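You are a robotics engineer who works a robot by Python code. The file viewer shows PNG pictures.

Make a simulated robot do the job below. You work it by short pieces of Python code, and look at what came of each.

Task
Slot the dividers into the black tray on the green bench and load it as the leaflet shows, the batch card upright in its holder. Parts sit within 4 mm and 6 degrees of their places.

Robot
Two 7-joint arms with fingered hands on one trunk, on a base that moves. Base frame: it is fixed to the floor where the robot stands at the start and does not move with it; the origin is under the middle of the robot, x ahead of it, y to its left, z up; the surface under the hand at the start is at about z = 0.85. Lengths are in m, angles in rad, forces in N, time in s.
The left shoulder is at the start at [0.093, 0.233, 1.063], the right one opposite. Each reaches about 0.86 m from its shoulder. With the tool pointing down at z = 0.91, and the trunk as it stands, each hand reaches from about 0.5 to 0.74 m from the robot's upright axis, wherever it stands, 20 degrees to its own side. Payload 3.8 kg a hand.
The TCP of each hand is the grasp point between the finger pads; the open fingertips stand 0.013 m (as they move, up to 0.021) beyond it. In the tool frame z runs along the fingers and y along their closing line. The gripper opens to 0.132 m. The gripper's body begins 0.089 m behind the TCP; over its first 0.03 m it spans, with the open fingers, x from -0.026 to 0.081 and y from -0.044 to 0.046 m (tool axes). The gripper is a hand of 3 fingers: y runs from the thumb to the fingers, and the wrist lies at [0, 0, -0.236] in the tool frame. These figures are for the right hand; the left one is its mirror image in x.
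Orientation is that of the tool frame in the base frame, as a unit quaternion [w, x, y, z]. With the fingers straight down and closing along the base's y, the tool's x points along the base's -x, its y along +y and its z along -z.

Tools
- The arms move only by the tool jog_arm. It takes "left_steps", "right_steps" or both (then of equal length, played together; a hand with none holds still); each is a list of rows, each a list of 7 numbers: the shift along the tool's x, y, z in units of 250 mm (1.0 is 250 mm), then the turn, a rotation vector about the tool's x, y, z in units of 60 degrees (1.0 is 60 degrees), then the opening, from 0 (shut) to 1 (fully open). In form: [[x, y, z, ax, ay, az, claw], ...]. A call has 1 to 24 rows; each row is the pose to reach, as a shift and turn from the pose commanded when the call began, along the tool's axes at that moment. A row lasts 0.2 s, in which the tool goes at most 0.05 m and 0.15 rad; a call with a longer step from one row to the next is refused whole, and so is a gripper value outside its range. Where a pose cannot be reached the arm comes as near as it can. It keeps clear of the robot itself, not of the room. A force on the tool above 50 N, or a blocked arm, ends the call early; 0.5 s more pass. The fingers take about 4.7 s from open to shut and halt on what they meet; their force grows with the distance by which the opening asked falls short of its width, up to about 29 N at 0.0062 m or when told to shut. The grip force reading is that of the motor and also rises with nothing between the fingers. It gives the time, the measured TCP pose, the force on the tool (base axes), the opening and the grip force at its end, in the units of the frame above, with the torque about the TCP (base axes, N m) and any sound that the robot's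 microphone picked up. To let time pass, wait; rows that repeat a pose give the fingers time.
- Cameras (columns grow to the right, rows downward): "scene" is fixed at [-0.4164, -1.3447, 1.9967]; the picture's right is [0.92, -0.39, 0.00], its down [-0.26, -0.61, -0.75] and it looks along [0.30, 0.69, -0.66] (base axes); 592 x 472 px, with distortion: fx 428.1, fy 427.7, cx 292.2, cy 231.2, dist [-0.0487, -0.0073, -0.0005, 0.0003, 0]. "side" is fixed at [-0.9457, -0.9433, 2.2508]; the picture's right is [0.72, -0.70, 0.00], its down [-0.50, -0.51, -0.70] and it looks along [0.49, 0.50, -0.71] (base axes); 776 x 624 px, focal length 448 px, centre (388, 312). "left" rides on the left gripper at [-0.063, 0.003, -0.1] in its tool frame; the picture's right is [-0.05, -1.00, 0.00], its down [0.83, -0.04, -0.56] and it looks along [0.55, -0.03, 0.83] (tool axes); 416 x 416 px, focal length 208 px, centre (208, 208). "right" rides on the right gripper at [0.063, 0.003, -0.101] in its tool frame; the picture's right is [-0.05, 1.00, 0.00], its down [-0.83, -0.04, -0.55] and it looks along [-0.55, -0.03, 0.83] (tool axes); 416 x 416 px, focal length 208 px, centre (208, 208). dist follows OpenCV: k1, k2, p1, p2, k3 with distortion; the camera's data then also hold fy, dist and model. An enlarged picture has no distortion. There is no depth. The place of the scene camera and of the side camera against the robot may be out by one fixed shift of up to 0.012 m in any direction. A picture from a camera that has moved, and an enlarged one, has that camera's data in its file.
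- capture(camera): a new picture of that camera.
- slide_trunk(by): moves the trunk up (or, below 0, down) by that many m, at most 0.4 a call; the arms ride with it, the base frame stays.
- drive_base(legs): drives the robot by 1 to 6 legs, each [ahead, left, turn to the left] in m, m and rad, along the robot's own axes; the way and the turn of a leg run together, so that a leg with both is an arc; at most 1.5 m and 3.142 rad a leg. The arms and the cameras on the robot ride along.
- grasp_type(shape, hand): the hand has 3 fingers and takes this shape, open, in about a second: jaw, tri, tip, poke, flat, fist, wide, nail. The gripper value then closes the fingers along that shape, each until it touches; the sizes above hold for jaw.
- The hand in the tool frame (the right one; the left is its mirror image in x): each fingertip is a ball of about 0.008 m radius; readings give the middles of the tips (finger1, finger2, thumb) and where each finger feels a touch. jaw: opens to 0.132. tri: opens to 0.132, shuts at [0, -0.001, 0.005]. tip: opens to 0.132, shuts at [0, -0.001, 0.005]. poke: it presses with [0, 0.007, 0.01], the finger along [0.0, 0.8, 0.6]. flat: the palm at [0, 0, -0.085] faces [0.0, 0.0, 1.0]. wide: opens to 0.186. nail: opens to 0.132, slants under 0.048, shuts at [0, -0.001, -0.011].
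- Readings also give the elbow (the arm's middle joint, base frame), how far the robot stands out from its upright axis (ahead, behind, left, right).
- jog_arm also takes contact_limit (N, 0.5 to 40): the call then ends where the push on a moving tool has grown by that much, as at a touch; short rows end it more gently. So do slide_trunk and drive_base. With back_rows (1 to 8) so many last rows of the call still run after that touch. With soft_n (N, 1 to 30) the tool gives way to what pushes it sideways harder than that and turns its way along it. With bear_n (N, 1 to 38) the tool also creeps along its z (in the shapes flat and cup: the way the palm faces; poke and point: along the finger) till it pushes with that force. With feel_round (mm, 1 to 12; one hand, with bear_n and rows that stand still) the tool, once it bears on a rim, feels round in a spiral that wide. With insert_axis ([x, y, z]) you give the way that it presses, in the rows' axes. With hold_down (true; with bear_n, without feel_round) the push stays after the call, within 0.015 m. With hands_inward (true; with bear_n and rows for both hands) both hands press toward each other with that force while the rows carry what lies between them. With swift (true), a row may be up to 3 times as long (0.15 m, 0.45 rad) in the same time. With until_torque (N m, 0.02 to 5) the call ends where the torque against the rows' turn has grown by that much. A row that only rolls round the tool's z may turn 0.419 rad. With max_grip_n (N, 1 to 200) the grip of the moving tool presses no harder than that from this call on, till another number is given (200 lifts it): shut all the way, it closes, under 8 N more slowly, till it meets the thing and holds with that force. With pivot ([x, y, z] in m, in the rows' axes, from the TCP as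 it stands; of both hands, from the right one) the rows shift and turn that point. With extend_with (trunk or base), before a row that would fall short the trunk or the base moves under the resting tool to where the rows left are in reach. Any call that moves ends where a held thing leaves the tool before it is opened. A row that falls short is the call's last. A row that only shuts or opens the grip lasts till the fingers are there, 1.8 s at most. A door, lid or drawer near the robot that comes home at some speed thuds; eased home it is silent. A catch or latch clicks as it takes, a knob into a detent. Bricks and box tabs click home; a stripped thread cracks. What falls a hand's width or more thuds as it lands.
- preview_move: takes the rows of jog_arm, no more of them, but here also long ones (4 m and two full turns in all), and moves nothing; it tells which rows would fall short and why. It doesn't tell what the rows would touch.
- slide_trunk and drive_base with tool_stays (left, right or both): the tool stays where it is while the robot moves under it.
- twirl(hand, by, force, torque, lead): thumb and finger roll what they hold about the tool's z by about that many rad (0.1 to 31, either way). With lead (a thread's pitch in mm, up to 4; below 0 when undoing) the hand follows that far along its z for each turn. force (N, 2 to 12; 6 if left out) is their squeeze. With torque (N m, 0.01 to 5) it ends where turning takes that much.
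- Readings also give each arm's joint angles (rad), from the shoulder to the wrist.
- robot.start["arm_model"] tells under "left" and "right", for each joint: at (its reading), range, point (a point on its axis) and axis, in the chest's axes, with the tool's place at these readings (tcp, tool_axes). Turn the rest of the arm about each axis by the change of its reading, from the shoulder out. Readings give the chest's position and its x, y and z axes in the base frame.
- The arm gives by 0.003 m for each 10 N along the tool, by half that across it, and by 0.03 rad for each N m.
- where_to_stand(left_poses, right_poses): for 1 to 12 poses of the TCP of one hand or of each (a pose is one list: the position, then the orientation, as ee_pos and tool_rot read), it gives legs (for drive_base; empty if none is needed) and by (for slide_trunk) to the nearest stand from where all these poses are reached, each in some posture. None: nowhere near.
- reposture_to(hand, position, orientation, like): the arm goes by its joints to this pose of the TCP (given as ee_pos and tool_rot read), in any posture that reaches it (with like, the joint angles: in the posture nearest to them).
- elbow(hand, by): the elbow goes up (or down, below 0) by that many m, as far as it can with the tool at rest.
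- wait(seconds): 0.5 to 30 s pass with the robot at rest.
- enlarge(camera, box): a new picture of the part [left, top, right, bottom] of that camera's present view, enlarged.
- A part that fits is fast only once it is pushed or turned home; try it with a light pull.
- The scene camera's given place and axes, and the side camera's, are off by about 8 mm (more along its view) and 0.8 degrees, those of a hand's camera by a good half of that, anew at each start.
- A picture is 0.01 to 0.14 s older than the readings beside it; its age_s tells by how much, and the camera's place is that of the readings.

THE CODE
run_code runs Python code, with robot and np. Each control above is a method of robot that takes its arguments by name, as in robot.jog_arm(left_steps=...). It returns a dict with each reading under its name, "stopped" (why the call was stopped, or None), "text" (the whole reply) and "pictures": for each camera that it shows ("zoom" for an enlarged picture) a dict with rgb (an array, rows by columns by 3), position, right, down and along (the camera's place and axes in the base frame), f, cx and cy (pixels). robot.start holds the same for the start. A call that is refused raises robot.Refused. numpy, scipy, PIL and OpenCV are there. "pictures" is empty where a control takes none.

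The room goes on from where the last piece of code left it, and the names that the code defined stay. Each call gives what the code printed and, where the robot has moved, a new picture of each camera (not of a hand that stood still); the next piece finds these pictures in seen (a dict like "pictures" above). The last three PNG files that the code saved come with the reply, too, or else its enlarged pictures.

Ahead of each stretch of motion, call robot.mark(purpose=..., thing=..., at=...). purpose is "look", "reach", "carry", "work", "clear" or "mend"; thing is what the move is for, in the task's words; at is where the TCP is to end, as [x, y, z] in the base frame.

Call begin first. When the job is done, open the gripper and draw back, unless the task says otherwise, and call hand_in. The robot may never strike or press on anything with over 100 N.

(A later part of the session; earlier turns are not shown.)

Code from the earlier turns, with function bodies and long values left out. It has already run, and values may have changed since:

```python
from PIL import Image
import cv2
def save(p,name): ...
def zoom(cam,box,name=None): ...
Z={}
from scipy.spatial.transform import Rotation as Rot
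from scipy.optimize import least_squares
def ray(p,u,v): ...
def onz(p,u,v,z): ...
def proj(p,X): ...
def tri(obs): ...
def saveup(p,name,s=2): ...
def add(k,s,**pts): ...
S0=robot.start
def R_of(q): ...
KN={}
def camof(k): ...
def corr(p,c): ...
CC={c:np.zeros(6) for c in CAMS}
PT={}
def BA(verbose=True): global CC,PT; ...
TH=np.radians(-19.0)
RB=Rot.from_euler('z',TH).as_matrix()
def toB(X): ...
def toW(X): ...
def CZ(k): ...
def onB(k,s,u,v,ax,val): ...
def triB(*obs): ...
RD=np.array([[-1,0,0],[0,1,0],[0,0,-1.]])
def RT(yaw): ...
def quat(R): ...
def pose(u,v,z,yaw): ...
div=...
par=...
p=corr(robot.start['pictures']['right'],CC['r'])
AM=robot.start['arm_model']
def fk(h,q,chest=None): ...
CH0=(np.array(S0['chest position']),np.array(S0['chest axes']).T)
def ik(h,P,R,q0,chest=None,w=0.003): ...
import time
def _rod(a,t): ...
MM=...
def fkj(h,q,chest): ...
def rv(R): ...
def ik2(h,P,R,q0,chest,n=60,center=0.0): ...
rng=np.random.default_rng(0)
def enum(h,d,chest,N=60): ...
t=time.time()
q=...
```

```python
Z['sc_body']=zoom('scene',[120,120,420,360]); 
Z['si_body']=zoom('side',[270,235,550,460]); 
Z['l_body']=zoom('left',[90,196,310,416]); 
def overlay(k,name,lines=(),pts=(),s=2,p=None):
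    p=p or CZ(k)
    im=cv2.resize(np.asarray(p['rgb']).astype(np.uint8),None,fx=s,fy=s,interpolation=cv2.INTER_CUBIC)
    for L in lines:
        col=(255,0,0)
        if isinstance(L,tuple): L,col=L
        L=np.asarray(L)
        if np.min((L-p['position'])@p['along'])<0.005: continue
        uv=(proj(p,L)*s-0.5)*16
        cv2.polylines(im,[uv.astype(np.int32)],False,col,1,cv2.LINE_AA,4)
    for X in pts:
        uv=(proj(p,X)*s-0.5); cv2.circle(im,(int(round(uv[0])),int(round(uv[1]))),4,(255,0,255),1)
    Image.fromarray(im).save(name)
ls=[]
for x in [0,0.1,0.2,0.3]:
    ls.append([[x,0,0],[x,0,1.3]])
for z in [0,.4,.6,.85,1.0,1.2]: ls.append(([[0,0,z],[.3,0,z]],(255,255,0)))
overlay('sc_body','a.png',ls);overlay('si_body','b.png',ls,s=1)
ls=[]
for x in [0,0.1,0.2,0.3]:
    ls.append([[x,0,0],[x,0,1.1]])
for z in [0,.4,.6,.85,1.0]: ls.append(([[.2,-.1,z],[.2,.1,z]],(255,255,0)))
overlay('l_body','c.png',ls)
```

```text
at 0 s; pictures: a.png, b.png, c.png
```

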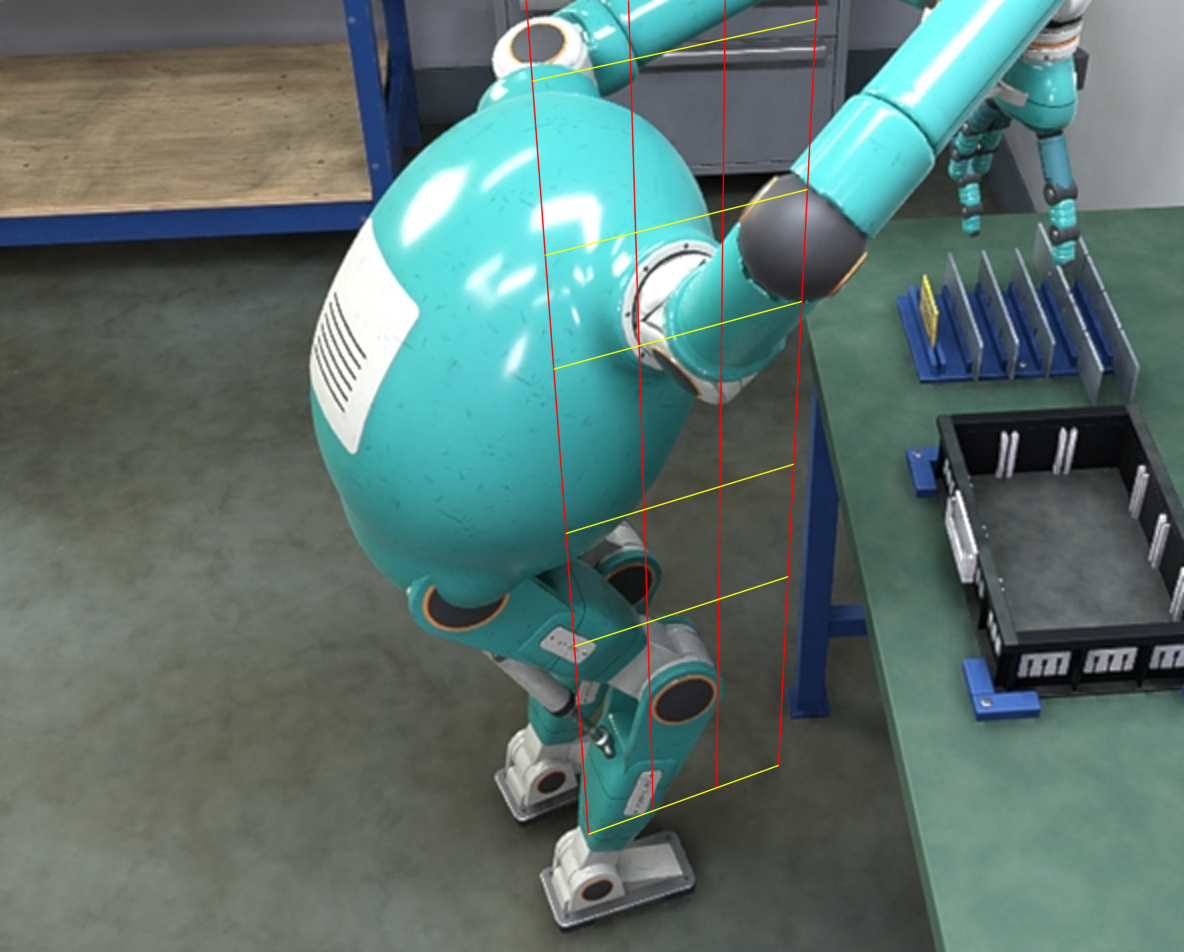

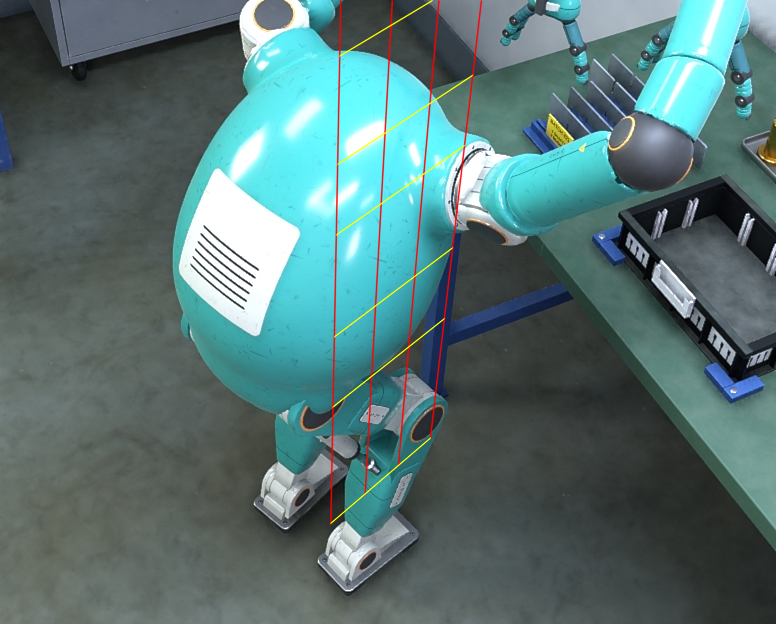

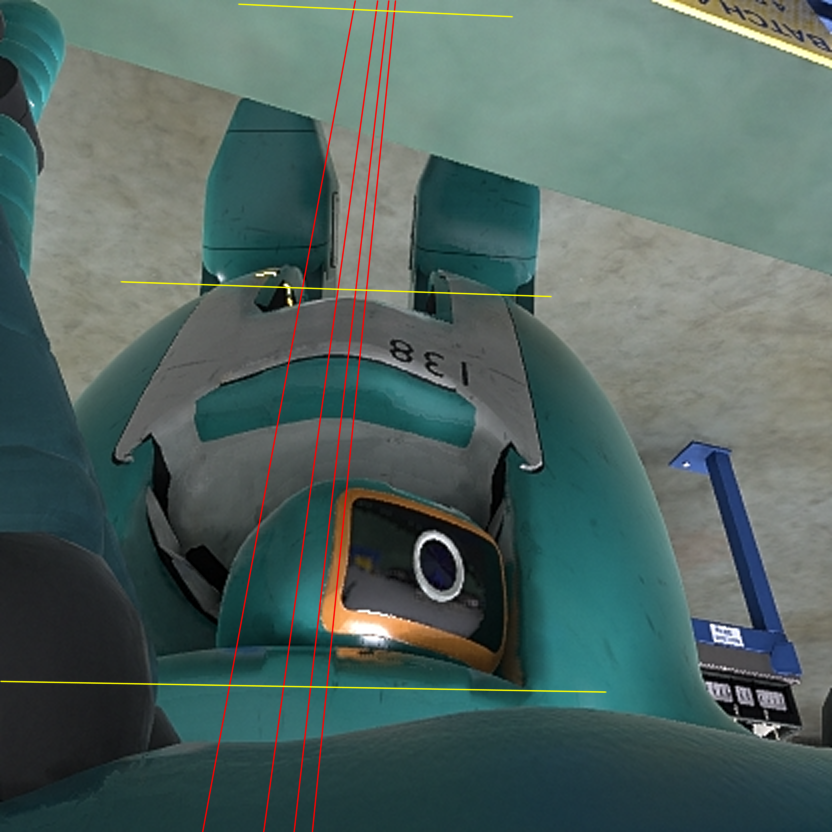

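```python
QN=np.array([2.2,1.3,-1.3,1.8,-1.1,1.6,1.0])
def margin(P,R,chest,h='right',q0=QN):
    q,e,m,pts=ik2(h,P,R,q0,chest,n=45,center=0.3)
    mm=np.minimum(q-MM[h]['lo'],MM[h]['hi']-q)[:6].min()
    return (mm if e<3e-4 else -e),q,pts
t=time.time()
for z in [0.9,1.01]:
    print('z',z,'  y:',np.arange(-0.65,0.11,0.05))
    for x in np.arange(0.15,0.76,0.05):
        print('%.2f'%x,' '.join('%5.2f'%margin(np.array([x,y,z]),RT(70),CH0)[0] for y in np.arange(-0.65,0.11,0.05)))
print(time.time()-t)
```

```text
z 0.9   y: [-0.65 -0.6  -0.55 -0.5  -0.45 -0.4  -0.35 -0.3  -0.25 -0.2  -0.15 -0.1  -0.05  0.    0.05  0.1 ]
0.15 -0.08 -0.12 -0.15 -0.15 -0.11 -0.08 -0.11 -0.17 -0.22 -0.23 -0.21 -0.16 -0.09 -0.00  0.06  0.10
0.20 -0.02 -0.05 -0.07 -0.07 -0.06 -0.04 -0.10 -0.15 -0.18 -0.17 -0.15 -0.11 -0.05  0.06  0.21  0.23
0.25  0.10  0.04  0.01  0.00  0.03 -0.01 -0.06 -0.10 -0.11 -0.11 -0.09 -0.05  0.01  0.15  0.30  0.37
0.30  0.24  0.19  0.17  0.17  0.20  0.10  0.00 -0.03 -0.04 -0.04 -0.02  0.03  0.13  0.26  0.40  0.47
0.35  0.39  0.34  0.32  0.33  0.35  0.24  0.16  0.10  0.07  0.07  0.11  0.18  0.27  0.39  0.53  0.53
0.40  0.50  0.50  0.48  0.49  0.50  0.40  0.32  0.27  0.24  0.25  0.28  0.34  0.43  0.54  0.58  0.56
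0.45  0.46  0.47  0.48  0.48  0.48  0.48  0.48  0.45  0.43  0.44  0.47  0.53  0.58  0.58  0.58  0.57
0.50  0.43  0.44  0.45  0.46  0.47  0.47  0.48  0.50  0.51  0.53  0.54  0.56  0.56  0.56  0.56  0.54
0.55  0.24  0.42  0.44  0.45  0.46  0.47  0.48  0.50  0.51  0.52  0.53  0.54  0.54  0.54  0.53  0.51
0.60 -0.04 -0.01  0.41  0.44  0.45  0.47  0.48  0.49  0.50  0.51  0.52  0.52  0.52  0.51  0.48  0.43
0.65 -0.07 -0.05 -0.02  0.28  0.42  0.44  0.46  0.47  0.48  0.48  0.49  0.48  0.47  0.43 -0.01 -0.03
0.70 -0.12 -0.09 -0.07 -0.04 -0.03 -0.01  0.23  0.39  0.41  0.41  0.39 -0.00 -0.02 -0.03 -0.05 -0.07
0.75 -0.16 -0.13 -0.11 -0.09 -0.07 -0.06 -0.05 -0.04 -0.04 -0.04 -0.04 -0.05 -0.06 -0.08 -0.10 -0.12
z 1.01   y: [-0.65 -0.6  -0.55 -0.5  -0.45 -0.4  -0.35 -0.3  -0.25 -0.2  -0.15 -0.1  -0.05  0.    0.05  0.1 ]
0.15 -0.07 -0.08 -0.09 -0.09 -0.08 -0.04 -0.03 -0.06 -0.07 -0.08 -0.07 -0.04  0.04  0.13  0.12  0.13
0.20 -0.01 -0.03 -0.04 -0.03 -0.02  0.01 -0.01 -0.03 -0.05 -0.05 -0.04 -0.00  0.10  0.22  0.23  0.23
0.25  0.10  0.06  0.04  0.04  0.07  0.13  0.08  0.02 -0.01 -0.01  0.02  0.09  0.18  0.31  0.32  0.31
0.30  0.23  0.18  0.17  0.17  0.21  0.28  0.20  0.13  0.10  0.10  0.14  0.20  0.29  0.40  0.38  0.36
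0.35  0.25  0.28  0.29  0.28  0.25  0.21  0.18  0.21  0.24  0.24  0.28  0.34  0.42  0.43  0.41  0.39
0.40  0.13  0.16  0.17  0.17  0.16  0.16  0.19  0.23  0.28  0.32  0.36  0.39  0.41  0.42  0.42  0.40
0.45  0.14  0.13  0.14  0.15  0.16  0.19  0.22  0.26  0.30  0.33  0.36  0.39  0.40  0.41  0.41  0.40
0.50  0.19  0.19  0.18  0.19  0.21  0.23  0.26  0.29  0.32  0.34  0.37  0.38  0.39  0.40  0.39  0.38
0.55 -0.02  0.20  0.23  0.24  0.25  0.27  0.29  0.31  0.33  0.35  0.37  0.38  0.38  0.38  0.37  0.33
0.60 -0.06 -0.03 -0.00  0.25  0.27  0.29  0.30  0.32  0.34  0.35  0.36  0.36  0.36  0.34  0.30 -0.01
0.65 -0.10 -0.07 -0.04 -0.02 -0.00  0.25  0.28  0.30  0.31  0.32  0.32  0.31  0.27 -0.01 -0.03 -0.05
0.70 -0.14 -0.11 -0.08 -0.06 -0.05 -0.03 -0.02 -0.02 -0.01 -0.01 -0.02 -0.03 -0.04 -0.05 -0.07 -0.09
0.75 -0.18 -0.15 -0.13 -0.11 -0.09 -0.08 -0.07 -0.06 -0.06 -0.06 -0.06 -0.07 -0.08 -0.10 -0.11 -0.13
4.692678213119507
at 0 s; pictures: none, as the robot has not moved
```

```python
from scipy.interpolate import RegularGridInterpolator as RGI
xs=np.arange(0.1,0.781,0.02); ys=np.arange(-0.76,0.361,0.04); zs=[0.9,1.0]
t=time.time()
G=np.array([[[margin(np.array([x,y,z]),RT(70),CH0)[0] for z in zs] for y in ys] for x in xs])
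print(time.time()-t)
gi=RGI((xs,ys,zs),G,bounds_error=False,fill_value=-0.3)
def setm(pts,bu,bv,hd):
    Rr=Rot.from_euler('z',hd,degrees=True).as_matrix()
    return gi((np.array(pts)-[bu,bv,0])@Rr)
def both(L): return [[u,v,z] for u,v in L for z in (0.9,0.99)]
A=both([(.125,.359),(-.027,.359),(-.029,0),(.029,0),(0,.0675),(0,-.0675)])
Cc=both([(-.065,.359),(-.1045,0)])
def pp(n): x=toB(PT[n]); return [[x[0],x[1],.915],[x[0]-0.0,x[1],1.0]]
Bn=pp('B1')+pp('B2')+both([(0,.034),(0,-.034)])
Sn=pp('S1')+pp('S3')+both([(-.058,.101),(-.058,-.101)])
Sf=pp('S2')+pp('S4')+both([(.058,.101),(.058,-.101)])
def best(pts,umax=-0.39):
    out=[]
    for bu in np.arange(-0.55,umax+1e-6,0.01):
        for bv in np.arange(-0.3,0.6,0.02):
            for hd in range(-40,75,5):
                out.append((setm(pts,bu,bv,hd).min(),bu,bv,hd))
    return np.array(sorted(out,reverse=True))
for nm,pts in [('all',A+Cc+Bn+Sn+Sf),('parts',Bn+Sn+Sf),('allbutfar',A+Cc+Bn+Sn),('B+Sn',Bn+Sn),('B+Sf',Bn+Sf)]:
    print(nm,best(pts)[:3])
print(time.time()-t)
```

```text
22.091618537902832
all [[-0.0405 -0.39    0.4    10.    ]
 [-0.0406 -0.39    0.38   10.    ]
 [-0.0452 -0.39    0.36   10.    ]]
parts [[-0.0405 -0.39    0.4    10.    ]
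 [-0.0406 -0.39    0.38   10.    ]
 [-0.0412 -0.39    0.42   10.    ]]
allbutfar [[ 0.008  -0.42    0.38   10.    ]
 [ 0.0021 -0.42    0.4    10.    ]
 [-0.0109 -0.42    0.42   10.    ]]
B+Sn [[ 0.0575 -0.4     0.5    10.    ]
 [ 0.0563 -0.42    0.42   10.    ]
 [ 0.0563 -0.41    0.46   10.    ]]
B+Sf [[-0.0064 -0.41    0.28   25.    ]
 [-0.0158 -0.4     0.26   25.    ]
 [-0.0169 -0.42    0.22   30.    ]]
29.453129291534424
at 0 s; pictures: none, as the robot has not moved
```

```python
def setm(pts,bu,bv,hd):
    Rr=Rot.from_euler('z',hd,degrees=True).as_matrix()
    return gi(((np.array(pts)-[bu,bv,0])@Rr)*[1,-1,1])
def best(pts,umax=-0.39):
    out=[]
    for bu in np.arange(-0.57,umax+1e-6,0.01):
        for bv in np.arange(-0.3,0.5,0.02):
            for hd in range(-90,30,5):
                out.append((setm(pts,bu,bv,hd).min(),bu,bv,hd))
    return np.array(sorted(out,reverse=True))
for nm,pts in [('all',A+Cc+Bn+Sn+Sf),('parts',Bn+Sn+Sf),('allbutfar',A+Cc+Bn+Sn),('B+Sn',Bn+Sn),('A+C',A+Cc)]:
    print(nm,best(pts)[:4])
print(best(Bn+Sn+Sf,-0.41)[:4])
print(best(Bn+Sn+Sf,-0.37)[:4])
```

```text
all [[ -0.0287  -0.39     0.02   -15.    ]
 [ -0.0335  -0.4      0.     -15.    ]
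 [ -0.0345  -0.4      0.02   -15.    ]
 [ -0.0361  -0.39     0.04   -15.    ]]
parts [[  0.1658  -0.39     0.36   -65.    ]
 [  0.158   -0.4      0.4    -75.    ]
 [  0.1531  -0.39     0.4    -75.    ]
 [  0.1369  -0.39     0.26   -45.    ]]
allbutfar [[  0.0528  -0.43     0.02   -15.    ]
 [  0.0524  -0.42     0.     -10.    ]
 [  0.0519  -0.44     0.     -15.    ]
 [  0.0376  -0.41     0.02   -10.    ]]
B+Sn [[  0.2957  -0.4      0.28   -40.    ]
 [  0.2945  -0.39     0.26   -35.    ]
 [  0.2919  -0.39     0.3    -40.    ]
 [  0.2848  -0.39     0.32   -45.    ]]
A+C [[ 0.357  -0.45    0.04   15.    ]
 [ 0.3566 -0.4    -0.02   25.    ]
 [ 0.3554 -0.4    -0.04   25.    ]
 [ 0.3528 -0.46    0.04   15.    ]]
[[  0.1235  -0.41     0.34   -65.    ]
 [  0.0895  -0.41     0.4    -75.    ]
 [  0.0882  -0.43     0.32   -65.    ]
 [  0.0825  -0.41     0.32   -60.    ]]
[[  0.2004  -0.37     0.34   -55.    ]
 [  0.1892  -0.37     0.32   -50.    ]
 [  0.1778  -0.37     0.36   -60.    ]
 [  0.1752  -0.37     0.26   -40.    ]]
at 0 s; pictures: none, as the robot has not moved
```

```python
ST=dict(robot.start)
def cur(h): return np.array(ST[h+'_ee_pos'],float),R_of(ST[h+'_tool_rot'])
def chest(): return np.array(ST['chest position']),np.array(ST['chest axes']).T
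def upd(r,show=True):
    for k,v in r.items():
        if k not in('pictures',): ST[k]=v
    if show: print(r['text'])
    return r
def rel(h):
    P,R=cur(h); Rb=RB.T@R@RD.T
    return toB(P),Rot.from_matrix(Rb).as_euler('zyx',degrees=True)
def to_rows(h,path):
    P0,R0=cur(h)
    return [[float(a) for a in list(R0.T@(P-P0)/0.25)+list(rv(R0.T@R)/(np.pi/3))+[g]] for P,R,g in path]
def chaikin(W,rad):
    W=[np.array(w,float) for w in W]; out=[W[0]]
    for i in range(1,len(W)-1):
        a,b,c=W[i-1],W[i],W[i+1]; la,lc=np.linalg.norm(a-b),np.linalg.norm(c-b)
        rr=rad[i-1] if hasattr(rad,'__len__') else rad
        ra,rc=(rr if hasattr(rr,'__len__') else (rr,rr))
        p=b+(a-b)/la*min(ra,la*(1 if i==1 else .5)); q=b+(c-b)/lc*min(rc,lc*(1 if i==len(W)-2 else .5))
        for t in np.linspace(0,1,15): out.append((1-t)**2*p+2*t*(1-t)*b+t*t*q)
    out.append(W[-1]); return np.array(out)
def mkpath(h,WB,R1,g,n,rad=0.03,turn=(0,1),ease=0.6):
    P0,R0=cur(h); D=chaikin([P0]+[toW(w) for w in WB],rad)
    s=np.concatenate([[0],np.cumsum(np.linalg.norm(np.diff(D,axis=0),axis=1)+1e-9)])
    w=rv(R0.T@R1); path=[]
    for i in range(1,n+1):
        t=i/n; e=(1-ease)*t+ease*(3*t*t-2*t**3)
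        P=np.array([np.interp(e*s[-1],s,D[:,j]) for j in range(3)])
        a=np.clip((t-turn[0])/(turn[1]-turn[0]),0,1); a=0.7*a+0.3*(3*a*a-2*a**3)
        path.append((P,R0@Rot.from_rotvec(w*a).as_matrix(),g(t) if callable(g) else g))
    return path
def steps(rows):
    a=np.vstack([np.zeros(7),rows]); d=np.diff(a,axis=0)
    return round(np.linalg.norm(d[:,:3],axis=1).max()*.25,4),round(np.linalg.norm(d[:,3:6],axis=1).max()*np.pi/3,3)
print(rel('right'),rel('left'))
VG=0.3586-0.006
pr=mkpath('right',[[.1252,VG,1.0],[.1252,VG,.94]],RT(90),0.17,20,rad=[(0.12,0.05)],turn=(0,.85))
pl=mkpath('left',[toB([0.42,0.22,1.02])],cur('left')[1],1.0,10); pl+= [pl[-1]]*10
rr,rl=to_rows('right',pr),to_rows('left',pl)
print(steps(rr),steps(rl))
print(robot.preview_move(right_steps=rr,left_steps=rl)['text'])
```

```text
(array([-0.0687,  0.1001,  1.1986]), array([18.8854, -0.1084,  0.0372])) (array([-0.047 ,  0.4528,  0.987 ]), array([19.,  0., -0.]))
(np.float64(0.0274), np.float64(0.084)) (np.float64(0.0337), np.float64(0.0))
right hand would fall short: row 14, 15, 16, 17, 18, 19, 20 (row 14: joint 2 at its end (1 is at the shoulder); short by 0.014 m and 0.035 rad; another posture of the arm reaches the last pose; with extend_with the robot looks for a place from which the rows are in reach)
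left fingertips at the last pose, as now bent (base frame): [[0.431, 0.293, 1.015], [0.407, 0.293, 1.015], [0.419, 0.144, 1.016]]
right fingertips at the last pose, as now bent (base frame): [[0.494, -0.178, 0.935], [0.501, -0.155, 0.935], [0.639, -0.215, 0.936]]
at 0 s; pictures: scene, side
```

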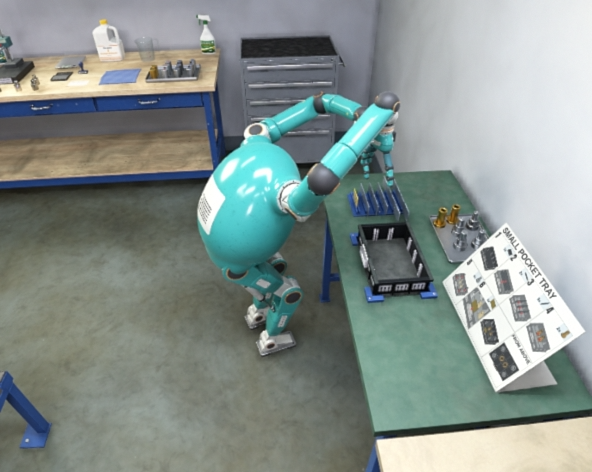

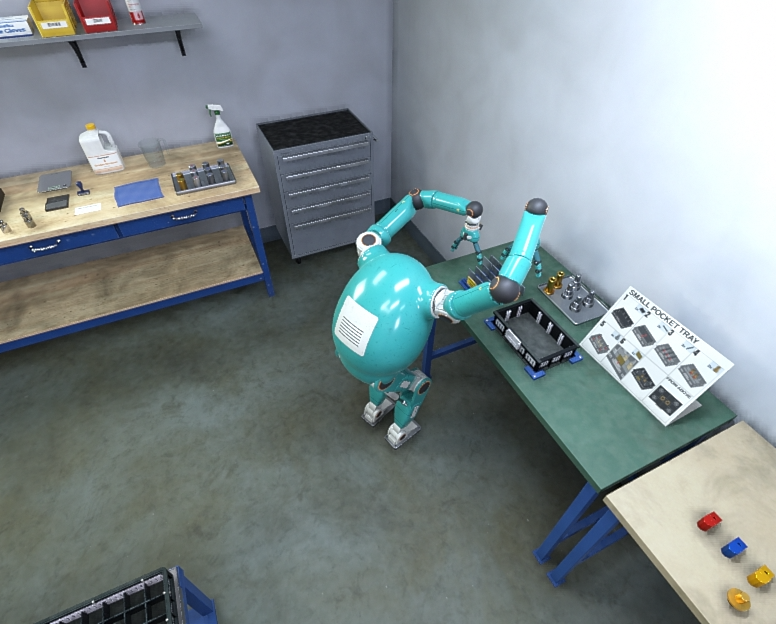

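```python
def pv(h,path):
    t=robot.preview_move(**{h+'_steps':to_rows(h,path)})['text']
    return ' | '.join(l for l in t.split('\n') if 'fingertips' not in l)
for W in [[[-.04,.16,1.03]],[[-.07,.26,1.05]],[[0.0,.2,1.0]],[[-.08,.12,1.0]],[[.08,.15,1.02]],[[-.08,.3,1.15]]]:
    pr=mkpath('right',W+[[.1252,VG,.98],[.1252,VG,.94]],RT(90),0.17,22,rad=[0.1,(0.08,0.04)],turn=(0,.85))
    print(W,pv('right',pr))
```

```text
[[-0.04, 0.16, 1.03]] right hand would fall short: row 18, 19, 20, 21, 22 (row 18: joint 2 at its end (1 is at the shoulder); short by 0.022 m and 0.052 rad; another posture of the arm reaches the last pose; with extend_with the robot looks for a place from which the rows are in reach)
[[-0.07, 0.26, 1.05]] right hand would fall short: row 17, 18, 19, 20, 21, 22 (row 17: joint 2 at its end (1 is at the shoulder); short by 0.02 m and 0.052 rad; another posture of the arm reaches the last pose; with extend_with the robot looks for a place from which the rows are in reach)
[[0.0, 0.2, 1.0]] right hand would fall short: row 18, 19, 20, 21, 22 (row 18: joint 2 at its end (1 is at the shoulder); short by 0.019 m and 0.052 rad; another posture of the arm reaches the last pose; with extend_with the robot looks for a place from which the rows are in reach)
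[[-0.08, 0.12, 1.0]] every row is in reach
[[0.08, 0.15, 1.02]] right hand would fall short: row 17, 18, 19, 20, 21, 22 (row 17: joint 2 at its end (1 is at the shoulder); short by 0.004 m and 0.017 rad; another posture of the arm reaches the last pose; with extend_with the robot looks for a place from which the rows are in reach)
[[-0.08, 0.3, 1.15]] right hand would fall short: row 14, 15, 16, 17, 18, 19, 20, 21, 22 (row 14: joint 2 at its end (1 is at the shoulder); short by 0.007 m and 0.017 rad; another posture of the arm reaches the last pose; with extend_with the robot looks for a place from which the rows are in reach)
at 0 s; pictures: scene, side
```

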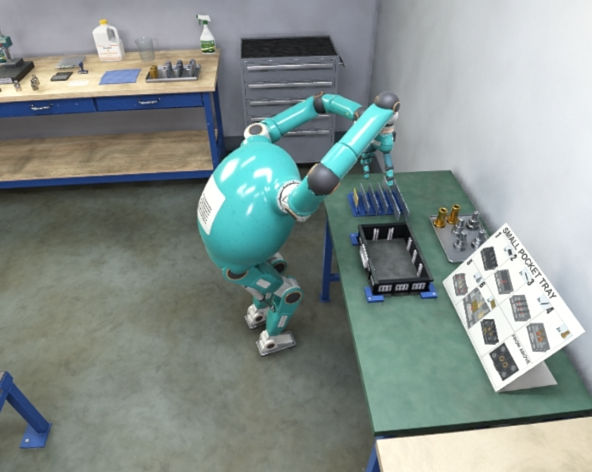

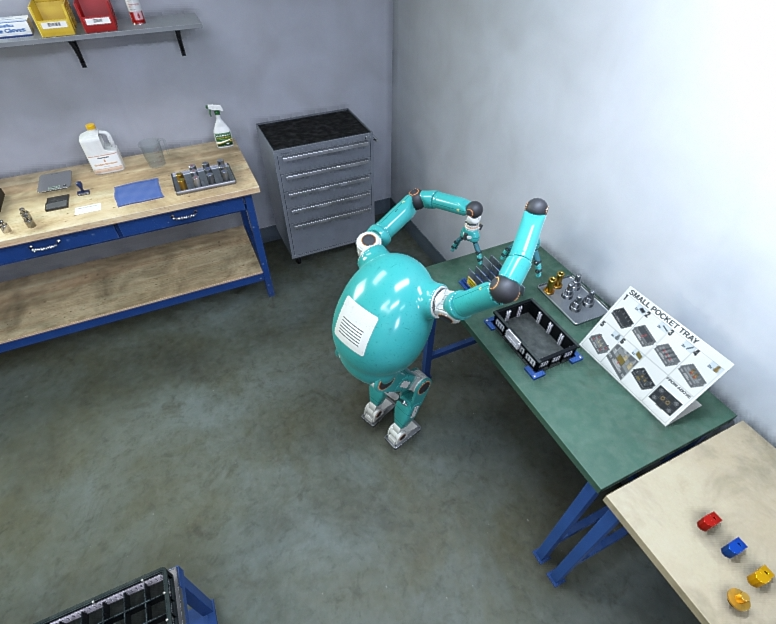

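```python
def mkpath(h,WB,R1,g,n,rad=0.03,turn=(0,1),ease=0.6,start=None):
    P0,R0=start or cur(h); D=chaikin([P0]+[toW(w) for w in WB],rad)
    s=np.concatenate([[0],np.cumsum(np.linalg.norm(np.diff(D,axis=0),axis=1)+1e-9)])
    w=rv(R0.T@R1); path=[]
    for i in range(1,n+1):
        t=i/n; e=(1-ease)*t+ease*(3*t*t-2*t**3)
        P=np.array([np.interp(e*s[-1],s,D[:,j]) for j in range(3)])
        a=np.clip((t-turn[0])/(turn[1]-turn[0]),0,1); a=0.7*a+0.3*(3*a*a-2*a**3)
        path.append((P,R0@Rot.from_rotvec(w*a).as_matrix(),g(t) if callable(g) else g))
    return path
for W in [[-.06,.11,1.02],[-.04,.11,1.02],[-.03,.09,1.02],[-.06,.13,1.02]]:
    p1=mkpath('right',[W],RT(80),0.5,10)
    p2=mkpath('right',[[.1252,VG,.98],[.1252,VG,.94]],RT(90),0.17,12,rad=[(0.08,0.04)],start=p1[-1][:2])
    print(W,pv('right',p1+p2))
```

```text
[-0.06, 0.11, 1.02] every row is in reach
[-0.04, 0.11, 1.02] every row is in reach
[-0.03, 0.09, 1.02] every row is in reach
[-0.06, 0.13, 1.02] every row is in reach
at 0 s; pictures: scene, side
```

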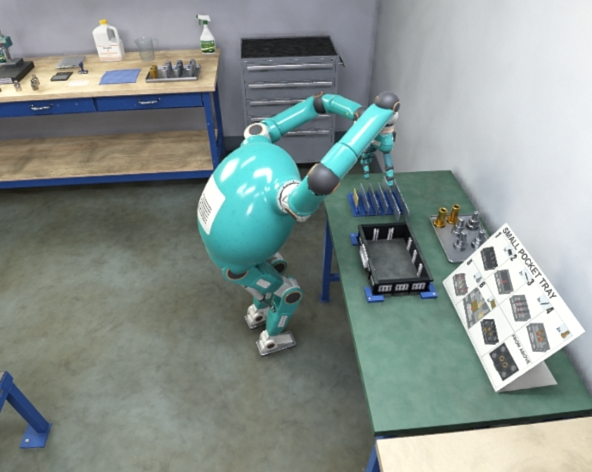

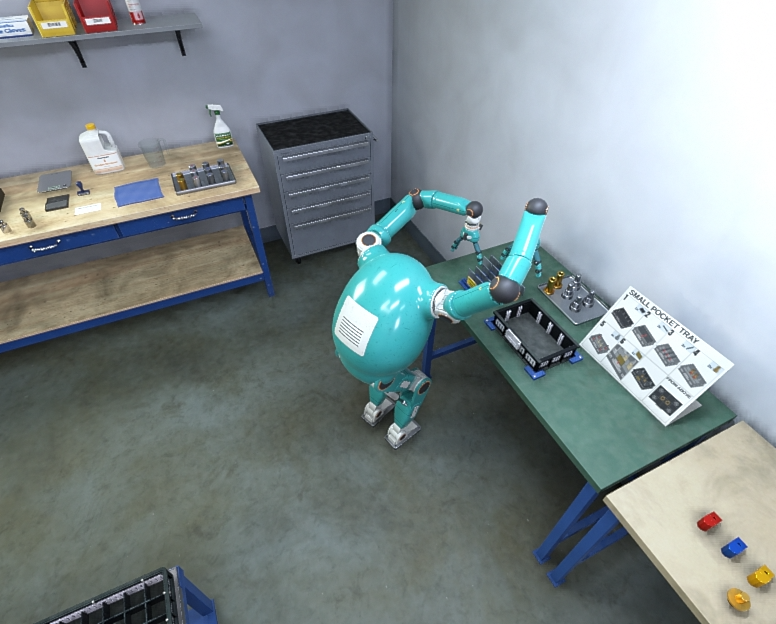

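```python
def mark(purpose,thing,B): robot.mark(purpose=purpose,thing=thing,at=[round(float(a),4) for a in toW(B)])
mark('reach','first long divider',[.1252,VG,.894])
p1=mkpath('right',[[-.04,.11,1.02]],RT(80),lambda t:1-0.45*t,11)
pl=mkpath('left',[toB([0.42,0.22,1.02])],cur('left')[1],1.0,11)
rr,rl=to_rows('right',p1),to_rows('left',pl); print(steps(rr),steps(rl))
r=upd(robot.jog_arm(right_steps=rr,left_steps=rl))
print(rel('right'),rel('left'))
```

```text
(np.float64(0.0214), np.float64(0.111)) (np.float64(0.0309), np.float64(0.0))
time_s: 2.7
left_ee_pos: [0.4194, 0.219, 1.0192]
left_tool_rot: [0.0, 0.0, 1.0, 0.0]
left_contact_force: [0.2, -0.3, -0.3]
left_moment: [0.02, -0.01, -0.02]
left_opening: 0.1318
left_finger_force: 0.1
left_shape: jaw
left_fingertips: [[-0.0119, 0.0745, 0.0048], [0.0116, 0.0748, 0.0061], [-0.0001, -0.0752, 0.0037]]
left_joint angles: [2.19, 1.435, -1.075, 2.023, -1.1, 1.847, -0.386]
left_elbow: [0.2884, 0.4682, 1.1637]
right_ee_pos: [0.333, -0.3679, 1.0219]
right_tool_rot: [-0.001, -0.508, 0.861, 0.004]
right_contact_force: [0.1, 0.0, -0.3]
right_moment: [0.02, 0.01, -0.01]
right_opening: 0.0759
right_finger_force: 0.1
right_shape: jaw
right_fingertips: [[0.012, 0.0449, 0.0058], [-0.0119, 0.0448, 0.0058], [-0.0003, -0.0467, 0.0043]]
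right_joint angles: [1.325, 2.201, -0.401, 2.142, -0.895, 1.681, 1.121]
right_elbow: [0.0811, -0.5193, 1.2049]
left joints allow a turn about the tool's z of: [2.618, -3.491]
right joints allow a turn about the tool's z of: [2.094, -4.189]
trunk travel left (down, up): [-0.352, 0.129]
robot x, y, heading: [0.0034, -0.0012, -0.003]
stands out: [0.506, 0.28, 0.537, 0.598]
chest position: [0.0462, -0.0005, 1.0523]
chest axes: [[0.8758, 0.0, -0.4827], [0.0, 1.0, 0.0], [0.4827, 0.0, 0.8758]]
(array([-0.0392,  0.1076,  1.0219]), array([80.0814,  0.4232,  0.2103])) (array([-0.1486,  0.6907,  1.0192]), array([19.,  0., -0.]))
at 3 s; pictures: scene, right, left, side
```

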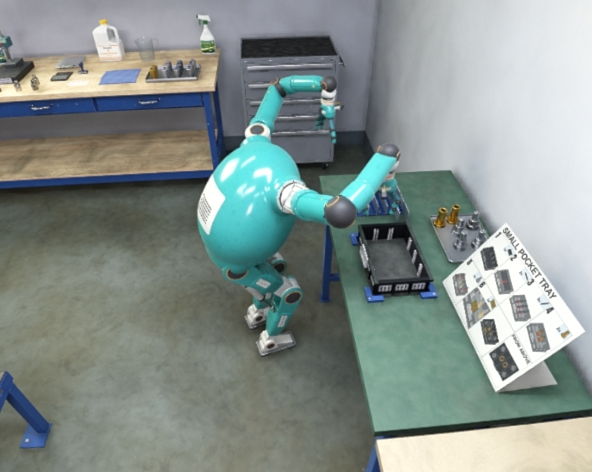

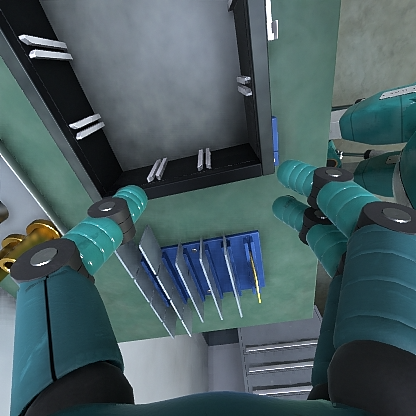

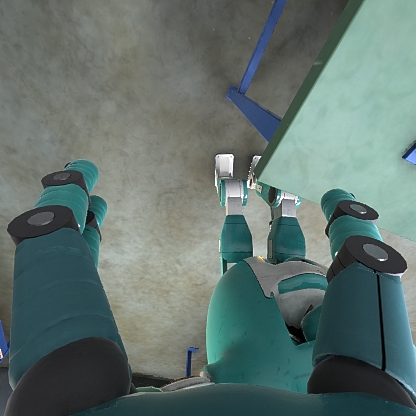

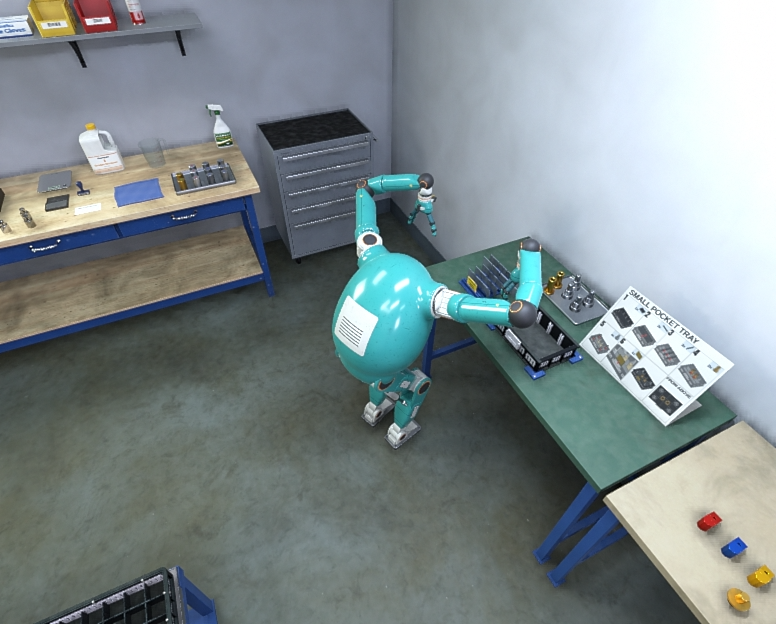

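```python
Z['r_rack2']=zoom('right',[120,205,270,355]); 
Z['r_tray2']=zoom('right',[135,65,285,215]); 
Z['r_tray3']=zoom('right',[0,10,150,160]); 
allp=[PT[n] for n in PT if n not in KN]
overlay('r_rack2','a.png',[],allp,3);overlay('r_tray2','b.png',[],allp+[toW([u,.1325,.912]) for u in(-.035,-.023,.023,.035)],3)
overlay('r_tray3','c.png',[],allp+[toW([.085,v,.912]) for v in(-.006,.006,.0615,.0735)],3)
print({k:v for k,v in Z['r_rack2'].items() if k!='rgb'}); print({k:v for k,v in r['pictures']['right'].items() if k!='rgb'})
```

```text
{'position': array([ 0.3006, -0.4206,  1.1206]), 'right': array([-0.8477,  0.5305,  0.0047]), 'down': array([0.4435, 0.7039, 0.5548]), 'along': array([ 0.291 ,  0.4724, -0.832 ]), 'f': 576.4, 'cx': 244.1, 'cy': 8.3, 'age_s': 0.042}
Traceback (most recent call last):
  File "code22", line 8, in <module>
    print({k:v for k,v in Z['r_rack2'].items() if k!='rgb'}); print({k:v for k,v in r['pictures']['right'].items() if k!='rgb'})
                                                                                    ~~~~~~~~~~~~~^^^^^^^^^
KeyError: 'right'
at 3 s; pictures: a.png, b.png, c.png
```

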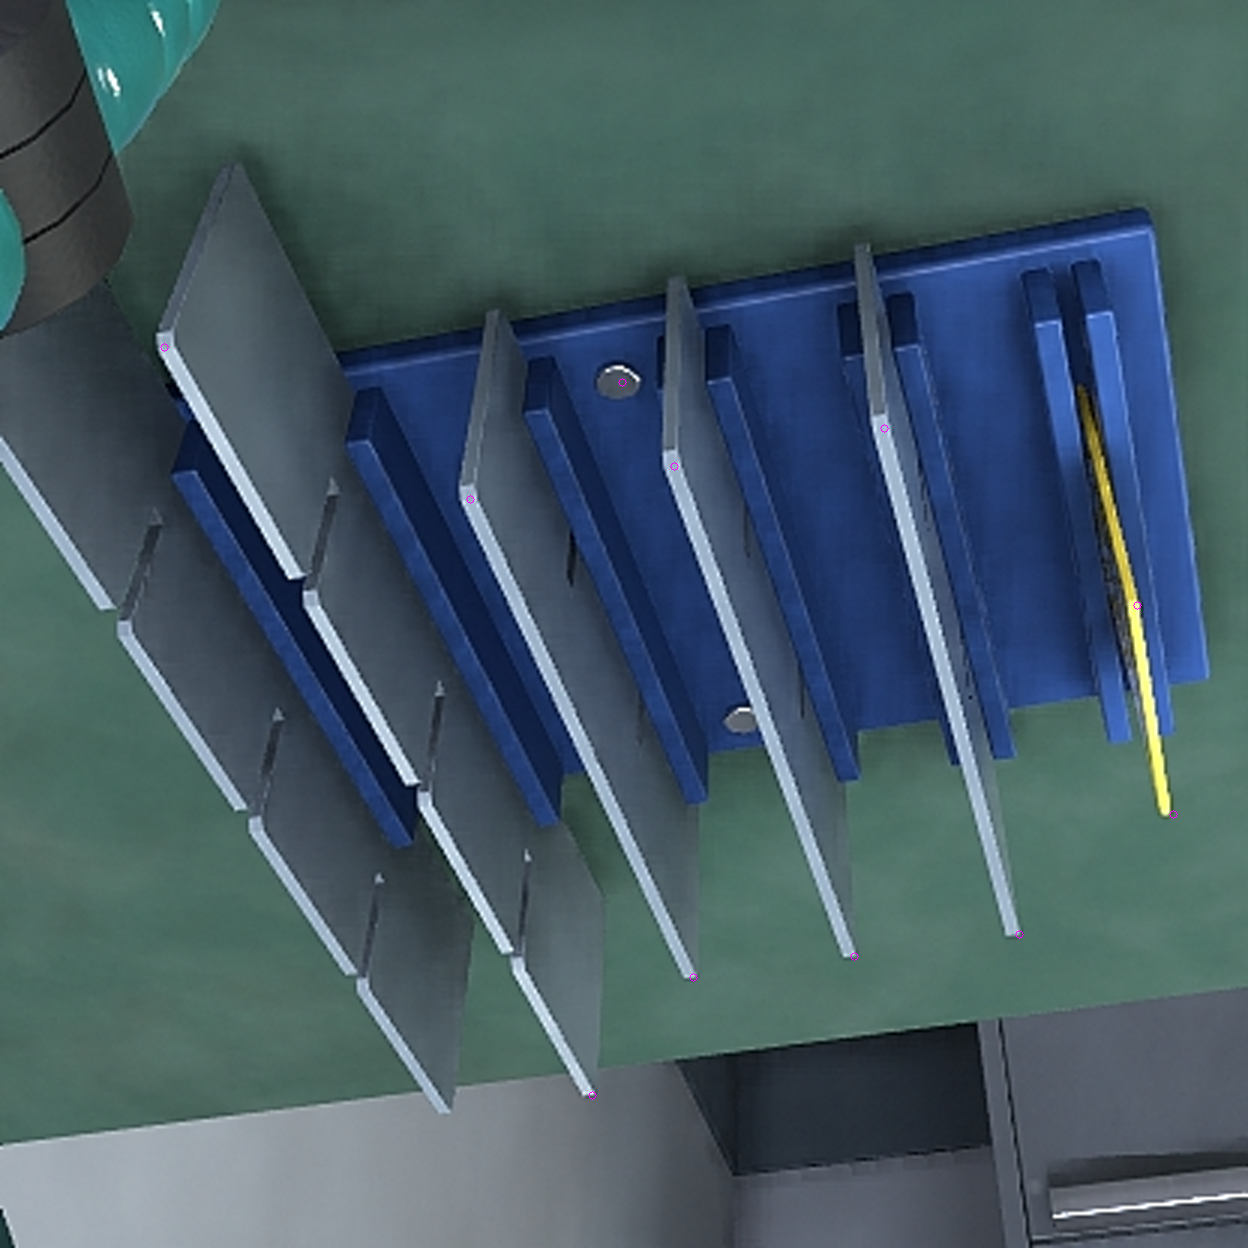

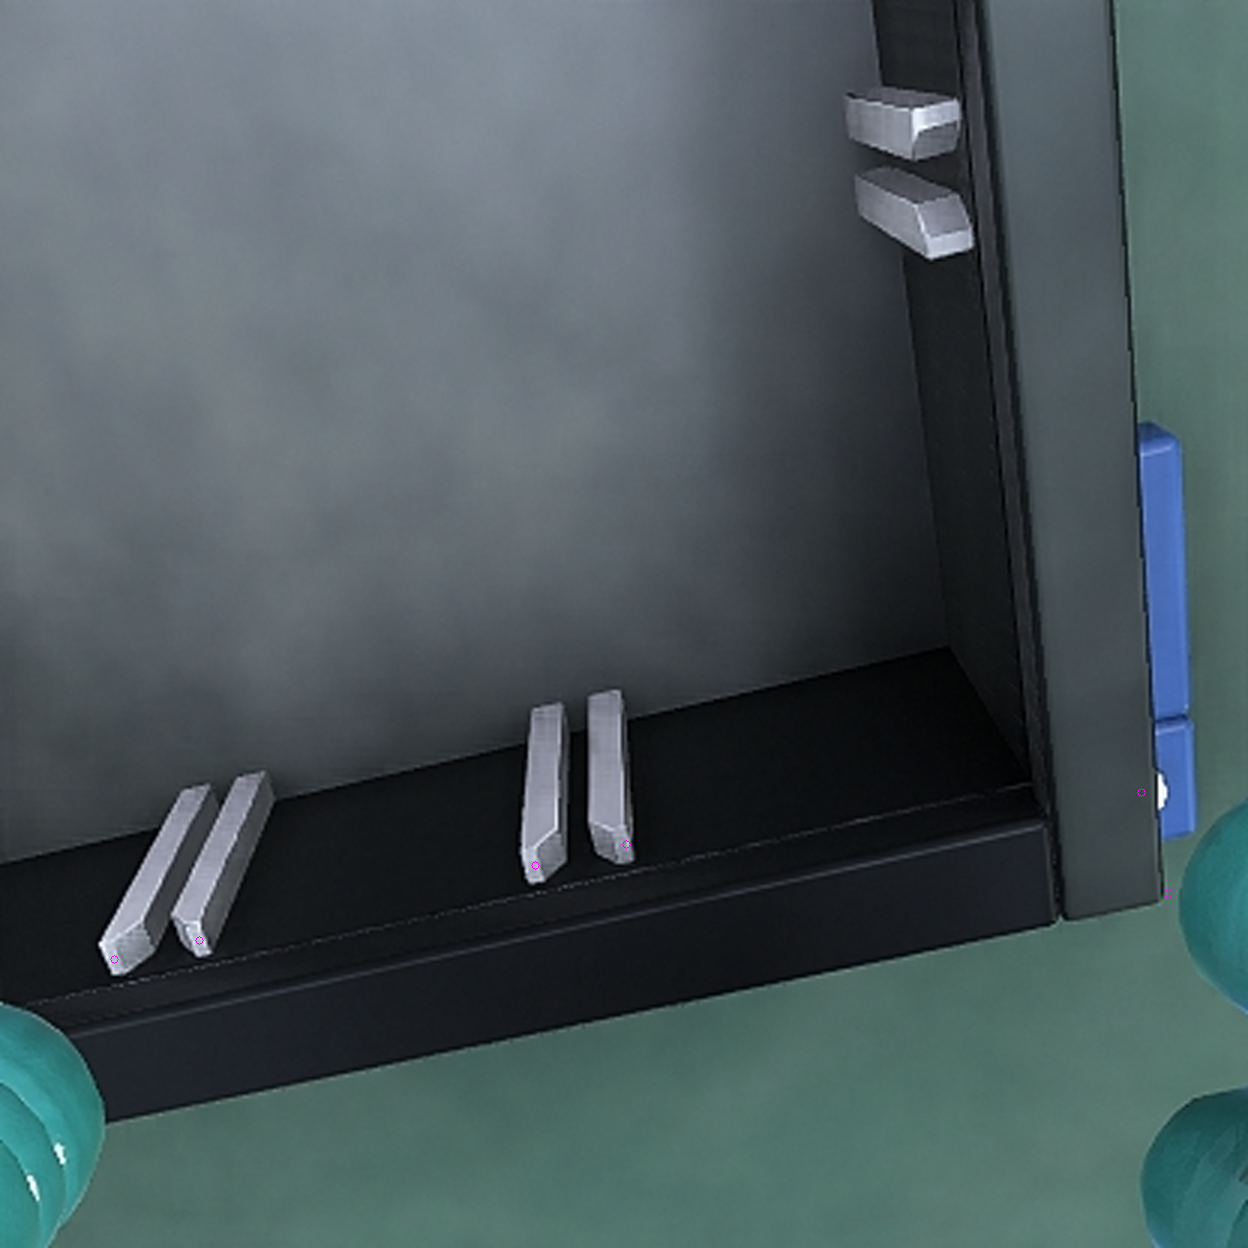

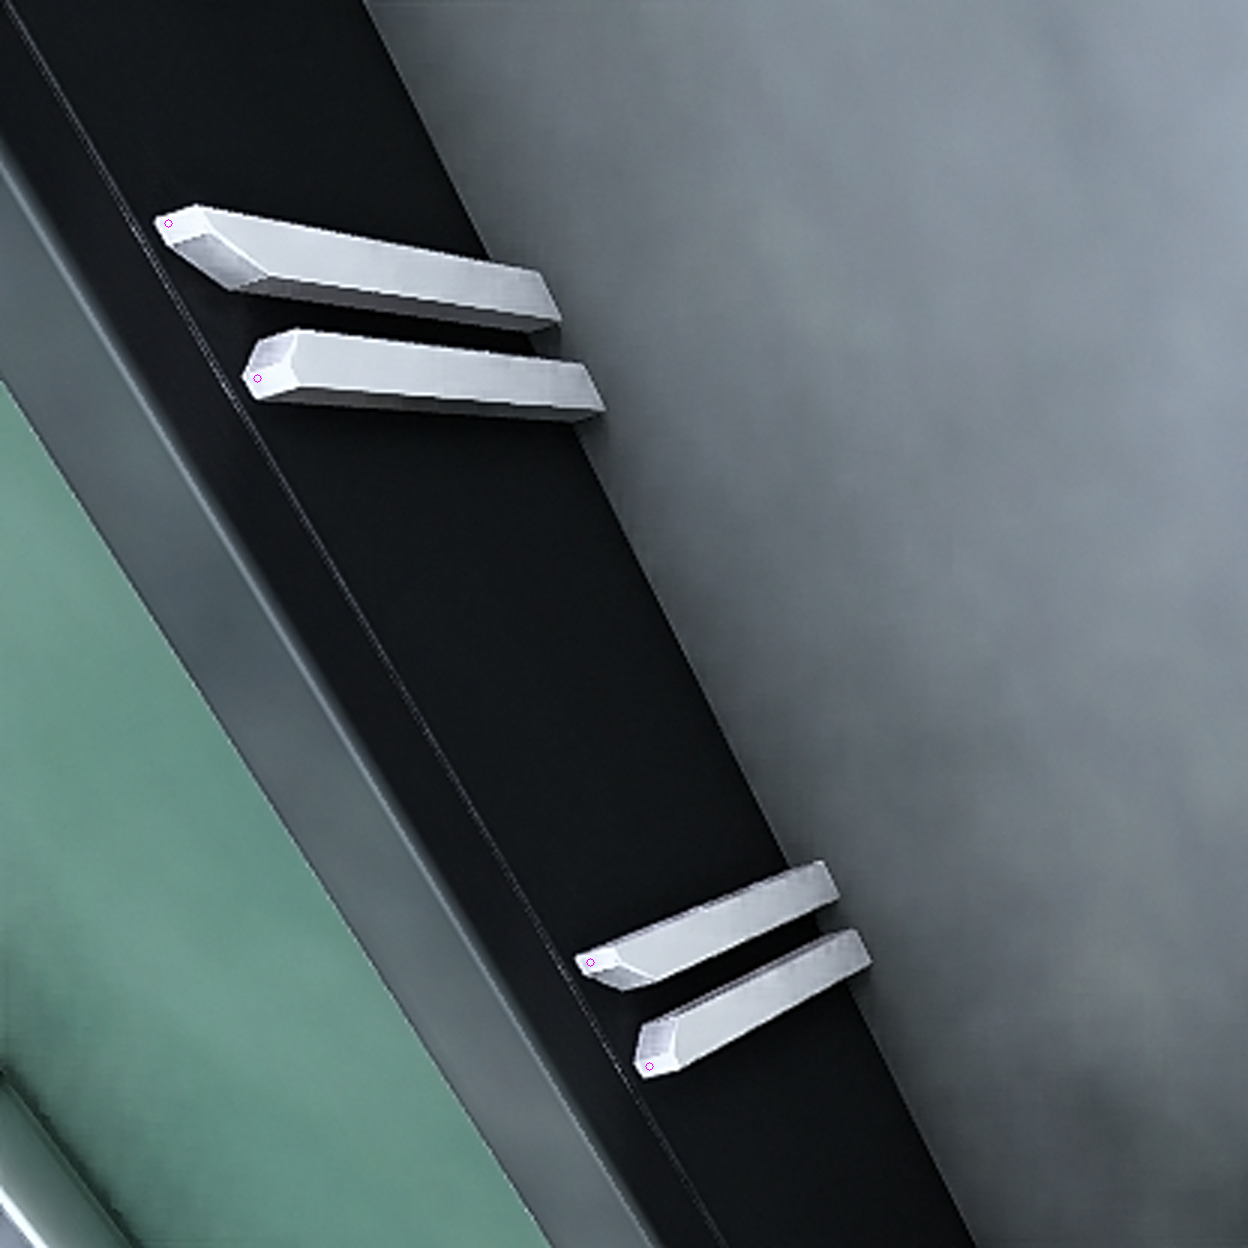

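```python
add('r_rack2',3,D4R=(166,349),D3R=(468,500),D2R=(671,465),D1R=(880,427),CR=(1134,603),D5L=(445,1110),D4L=(587,1093),D3L=(689,977),D2L=(848,956),D1L=(1012,935),CL=(1165,814),rsR=(617,381))
add('r_tray2',3,NL=(1160,901))
BA(False); print(CC)
for n in PT:
    if n not in KN: print(n,toB(PT[n]))
for uv in [(110,957),(196,940),(532,866),(626,845),(936,111),(949,243)]: print('guide',onB('r_tray2',3,*uv,2,0.912))
for uv in [(182,223),(270,381),(598,961),(657,1066)]: print('guide',onB('r_tray3',3,*uv,2,0.912))
print('gap',onB('r_tray3',3,561,321,2,0.854),onB('r_tray3',3,582,363,2,0.854),onB('r_tray3',3,530,333,2,0.854))
print('wall',onB('r_tray2',3,400,773,2,0.854),onB('r_tray2',3,948,646,2,0.854))
```

```text
{'sc': array([-0.0087,  0.0102, -0.0016, -0.005 , -0.    ,  0.0091]), 'si': array([-0.0031,  0.0049,  0.0066, -0.001 ,  0.0025, -0.0089]), 'r': array([-0.0016,  0.0013,  0.0001,  0.0015,  0.002 ,  0.0044]), 'l': array([-0.0043,  0.001 , -0.0024, -0.0006,  0.0023,  0.0024])}
NL [-0.0991  0.15    0.9238]
FL [0.1    0.15   0.9237]
FR [ 0.0998 -0.1489  0.9238]
NR [-0.0993 -0.1488  0.9236]
sNL [-0.1106  0.1617  0.8653]
sNR [-0.111  -0.1602  0.8654]
sFR [ 0.1119 -0.1607  0.8653]
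B1 [0.2568 0.205  0.9281]
B2 [0.3169 0.2215 0.928 ]
S1 [0.3112 0.1446 0.9312]
S2 [0.3835 0.1772 0.9312]
S3 [0.2901 0.0669 0.9313]
S4 [0.3619 0.0665 0.9313]
D1L [-0.0259  0.445   0.9074]
D2L [0.0124 0.4447 0.9075]
D3L [0.0504 0.4444 0.9075]
D4L [0.0884 0.492  0.9077]
D1R [-0.0262  0.2758  0.9073]
D2R [0.012  0.2762 0.9075]
D3R [0.0499 0.276  0.9075]
D4R [0.0879 0.2279 0.9078]
D5R [0.126  0.228  0.9078]
CL [-0.064   0.395   0.9138]
CR [-0.0641  0.3259  0.9138]
rsR [0.0307 0.3005 0.859 ]
D5L [0.126  0.4916 0.9077]
guide [0.0348 0.1322 0.912 ]
guide [0.0229 0.1325 0.912 ]
guide [-0.023   0.1326  0.912 ]
guide [-0.0354  0.1326  0.912 ]
guide [-0.0842  0.062   0.912 ]
guide [-0.0841  0.0742  0.912 ]
guide [ 0.0831 -0.0053  0.912 ]
guide [0.0833 0.0069 0.912 ]
guide [0.0834 0.0618 0.912 ]
guide [0.0835 0.0739 0.912 ]
gap [ 0.082  -0.0016  0.854 ] [0.0819 0.0026 0.854 ] [ 0.0864 -0.0015  0.854 ]
wall [0.0013 0.1359 0.854 ] [-0.0865  0.136   0.854 ]
at 3 s; pictures: none, as the robot has not moved
```

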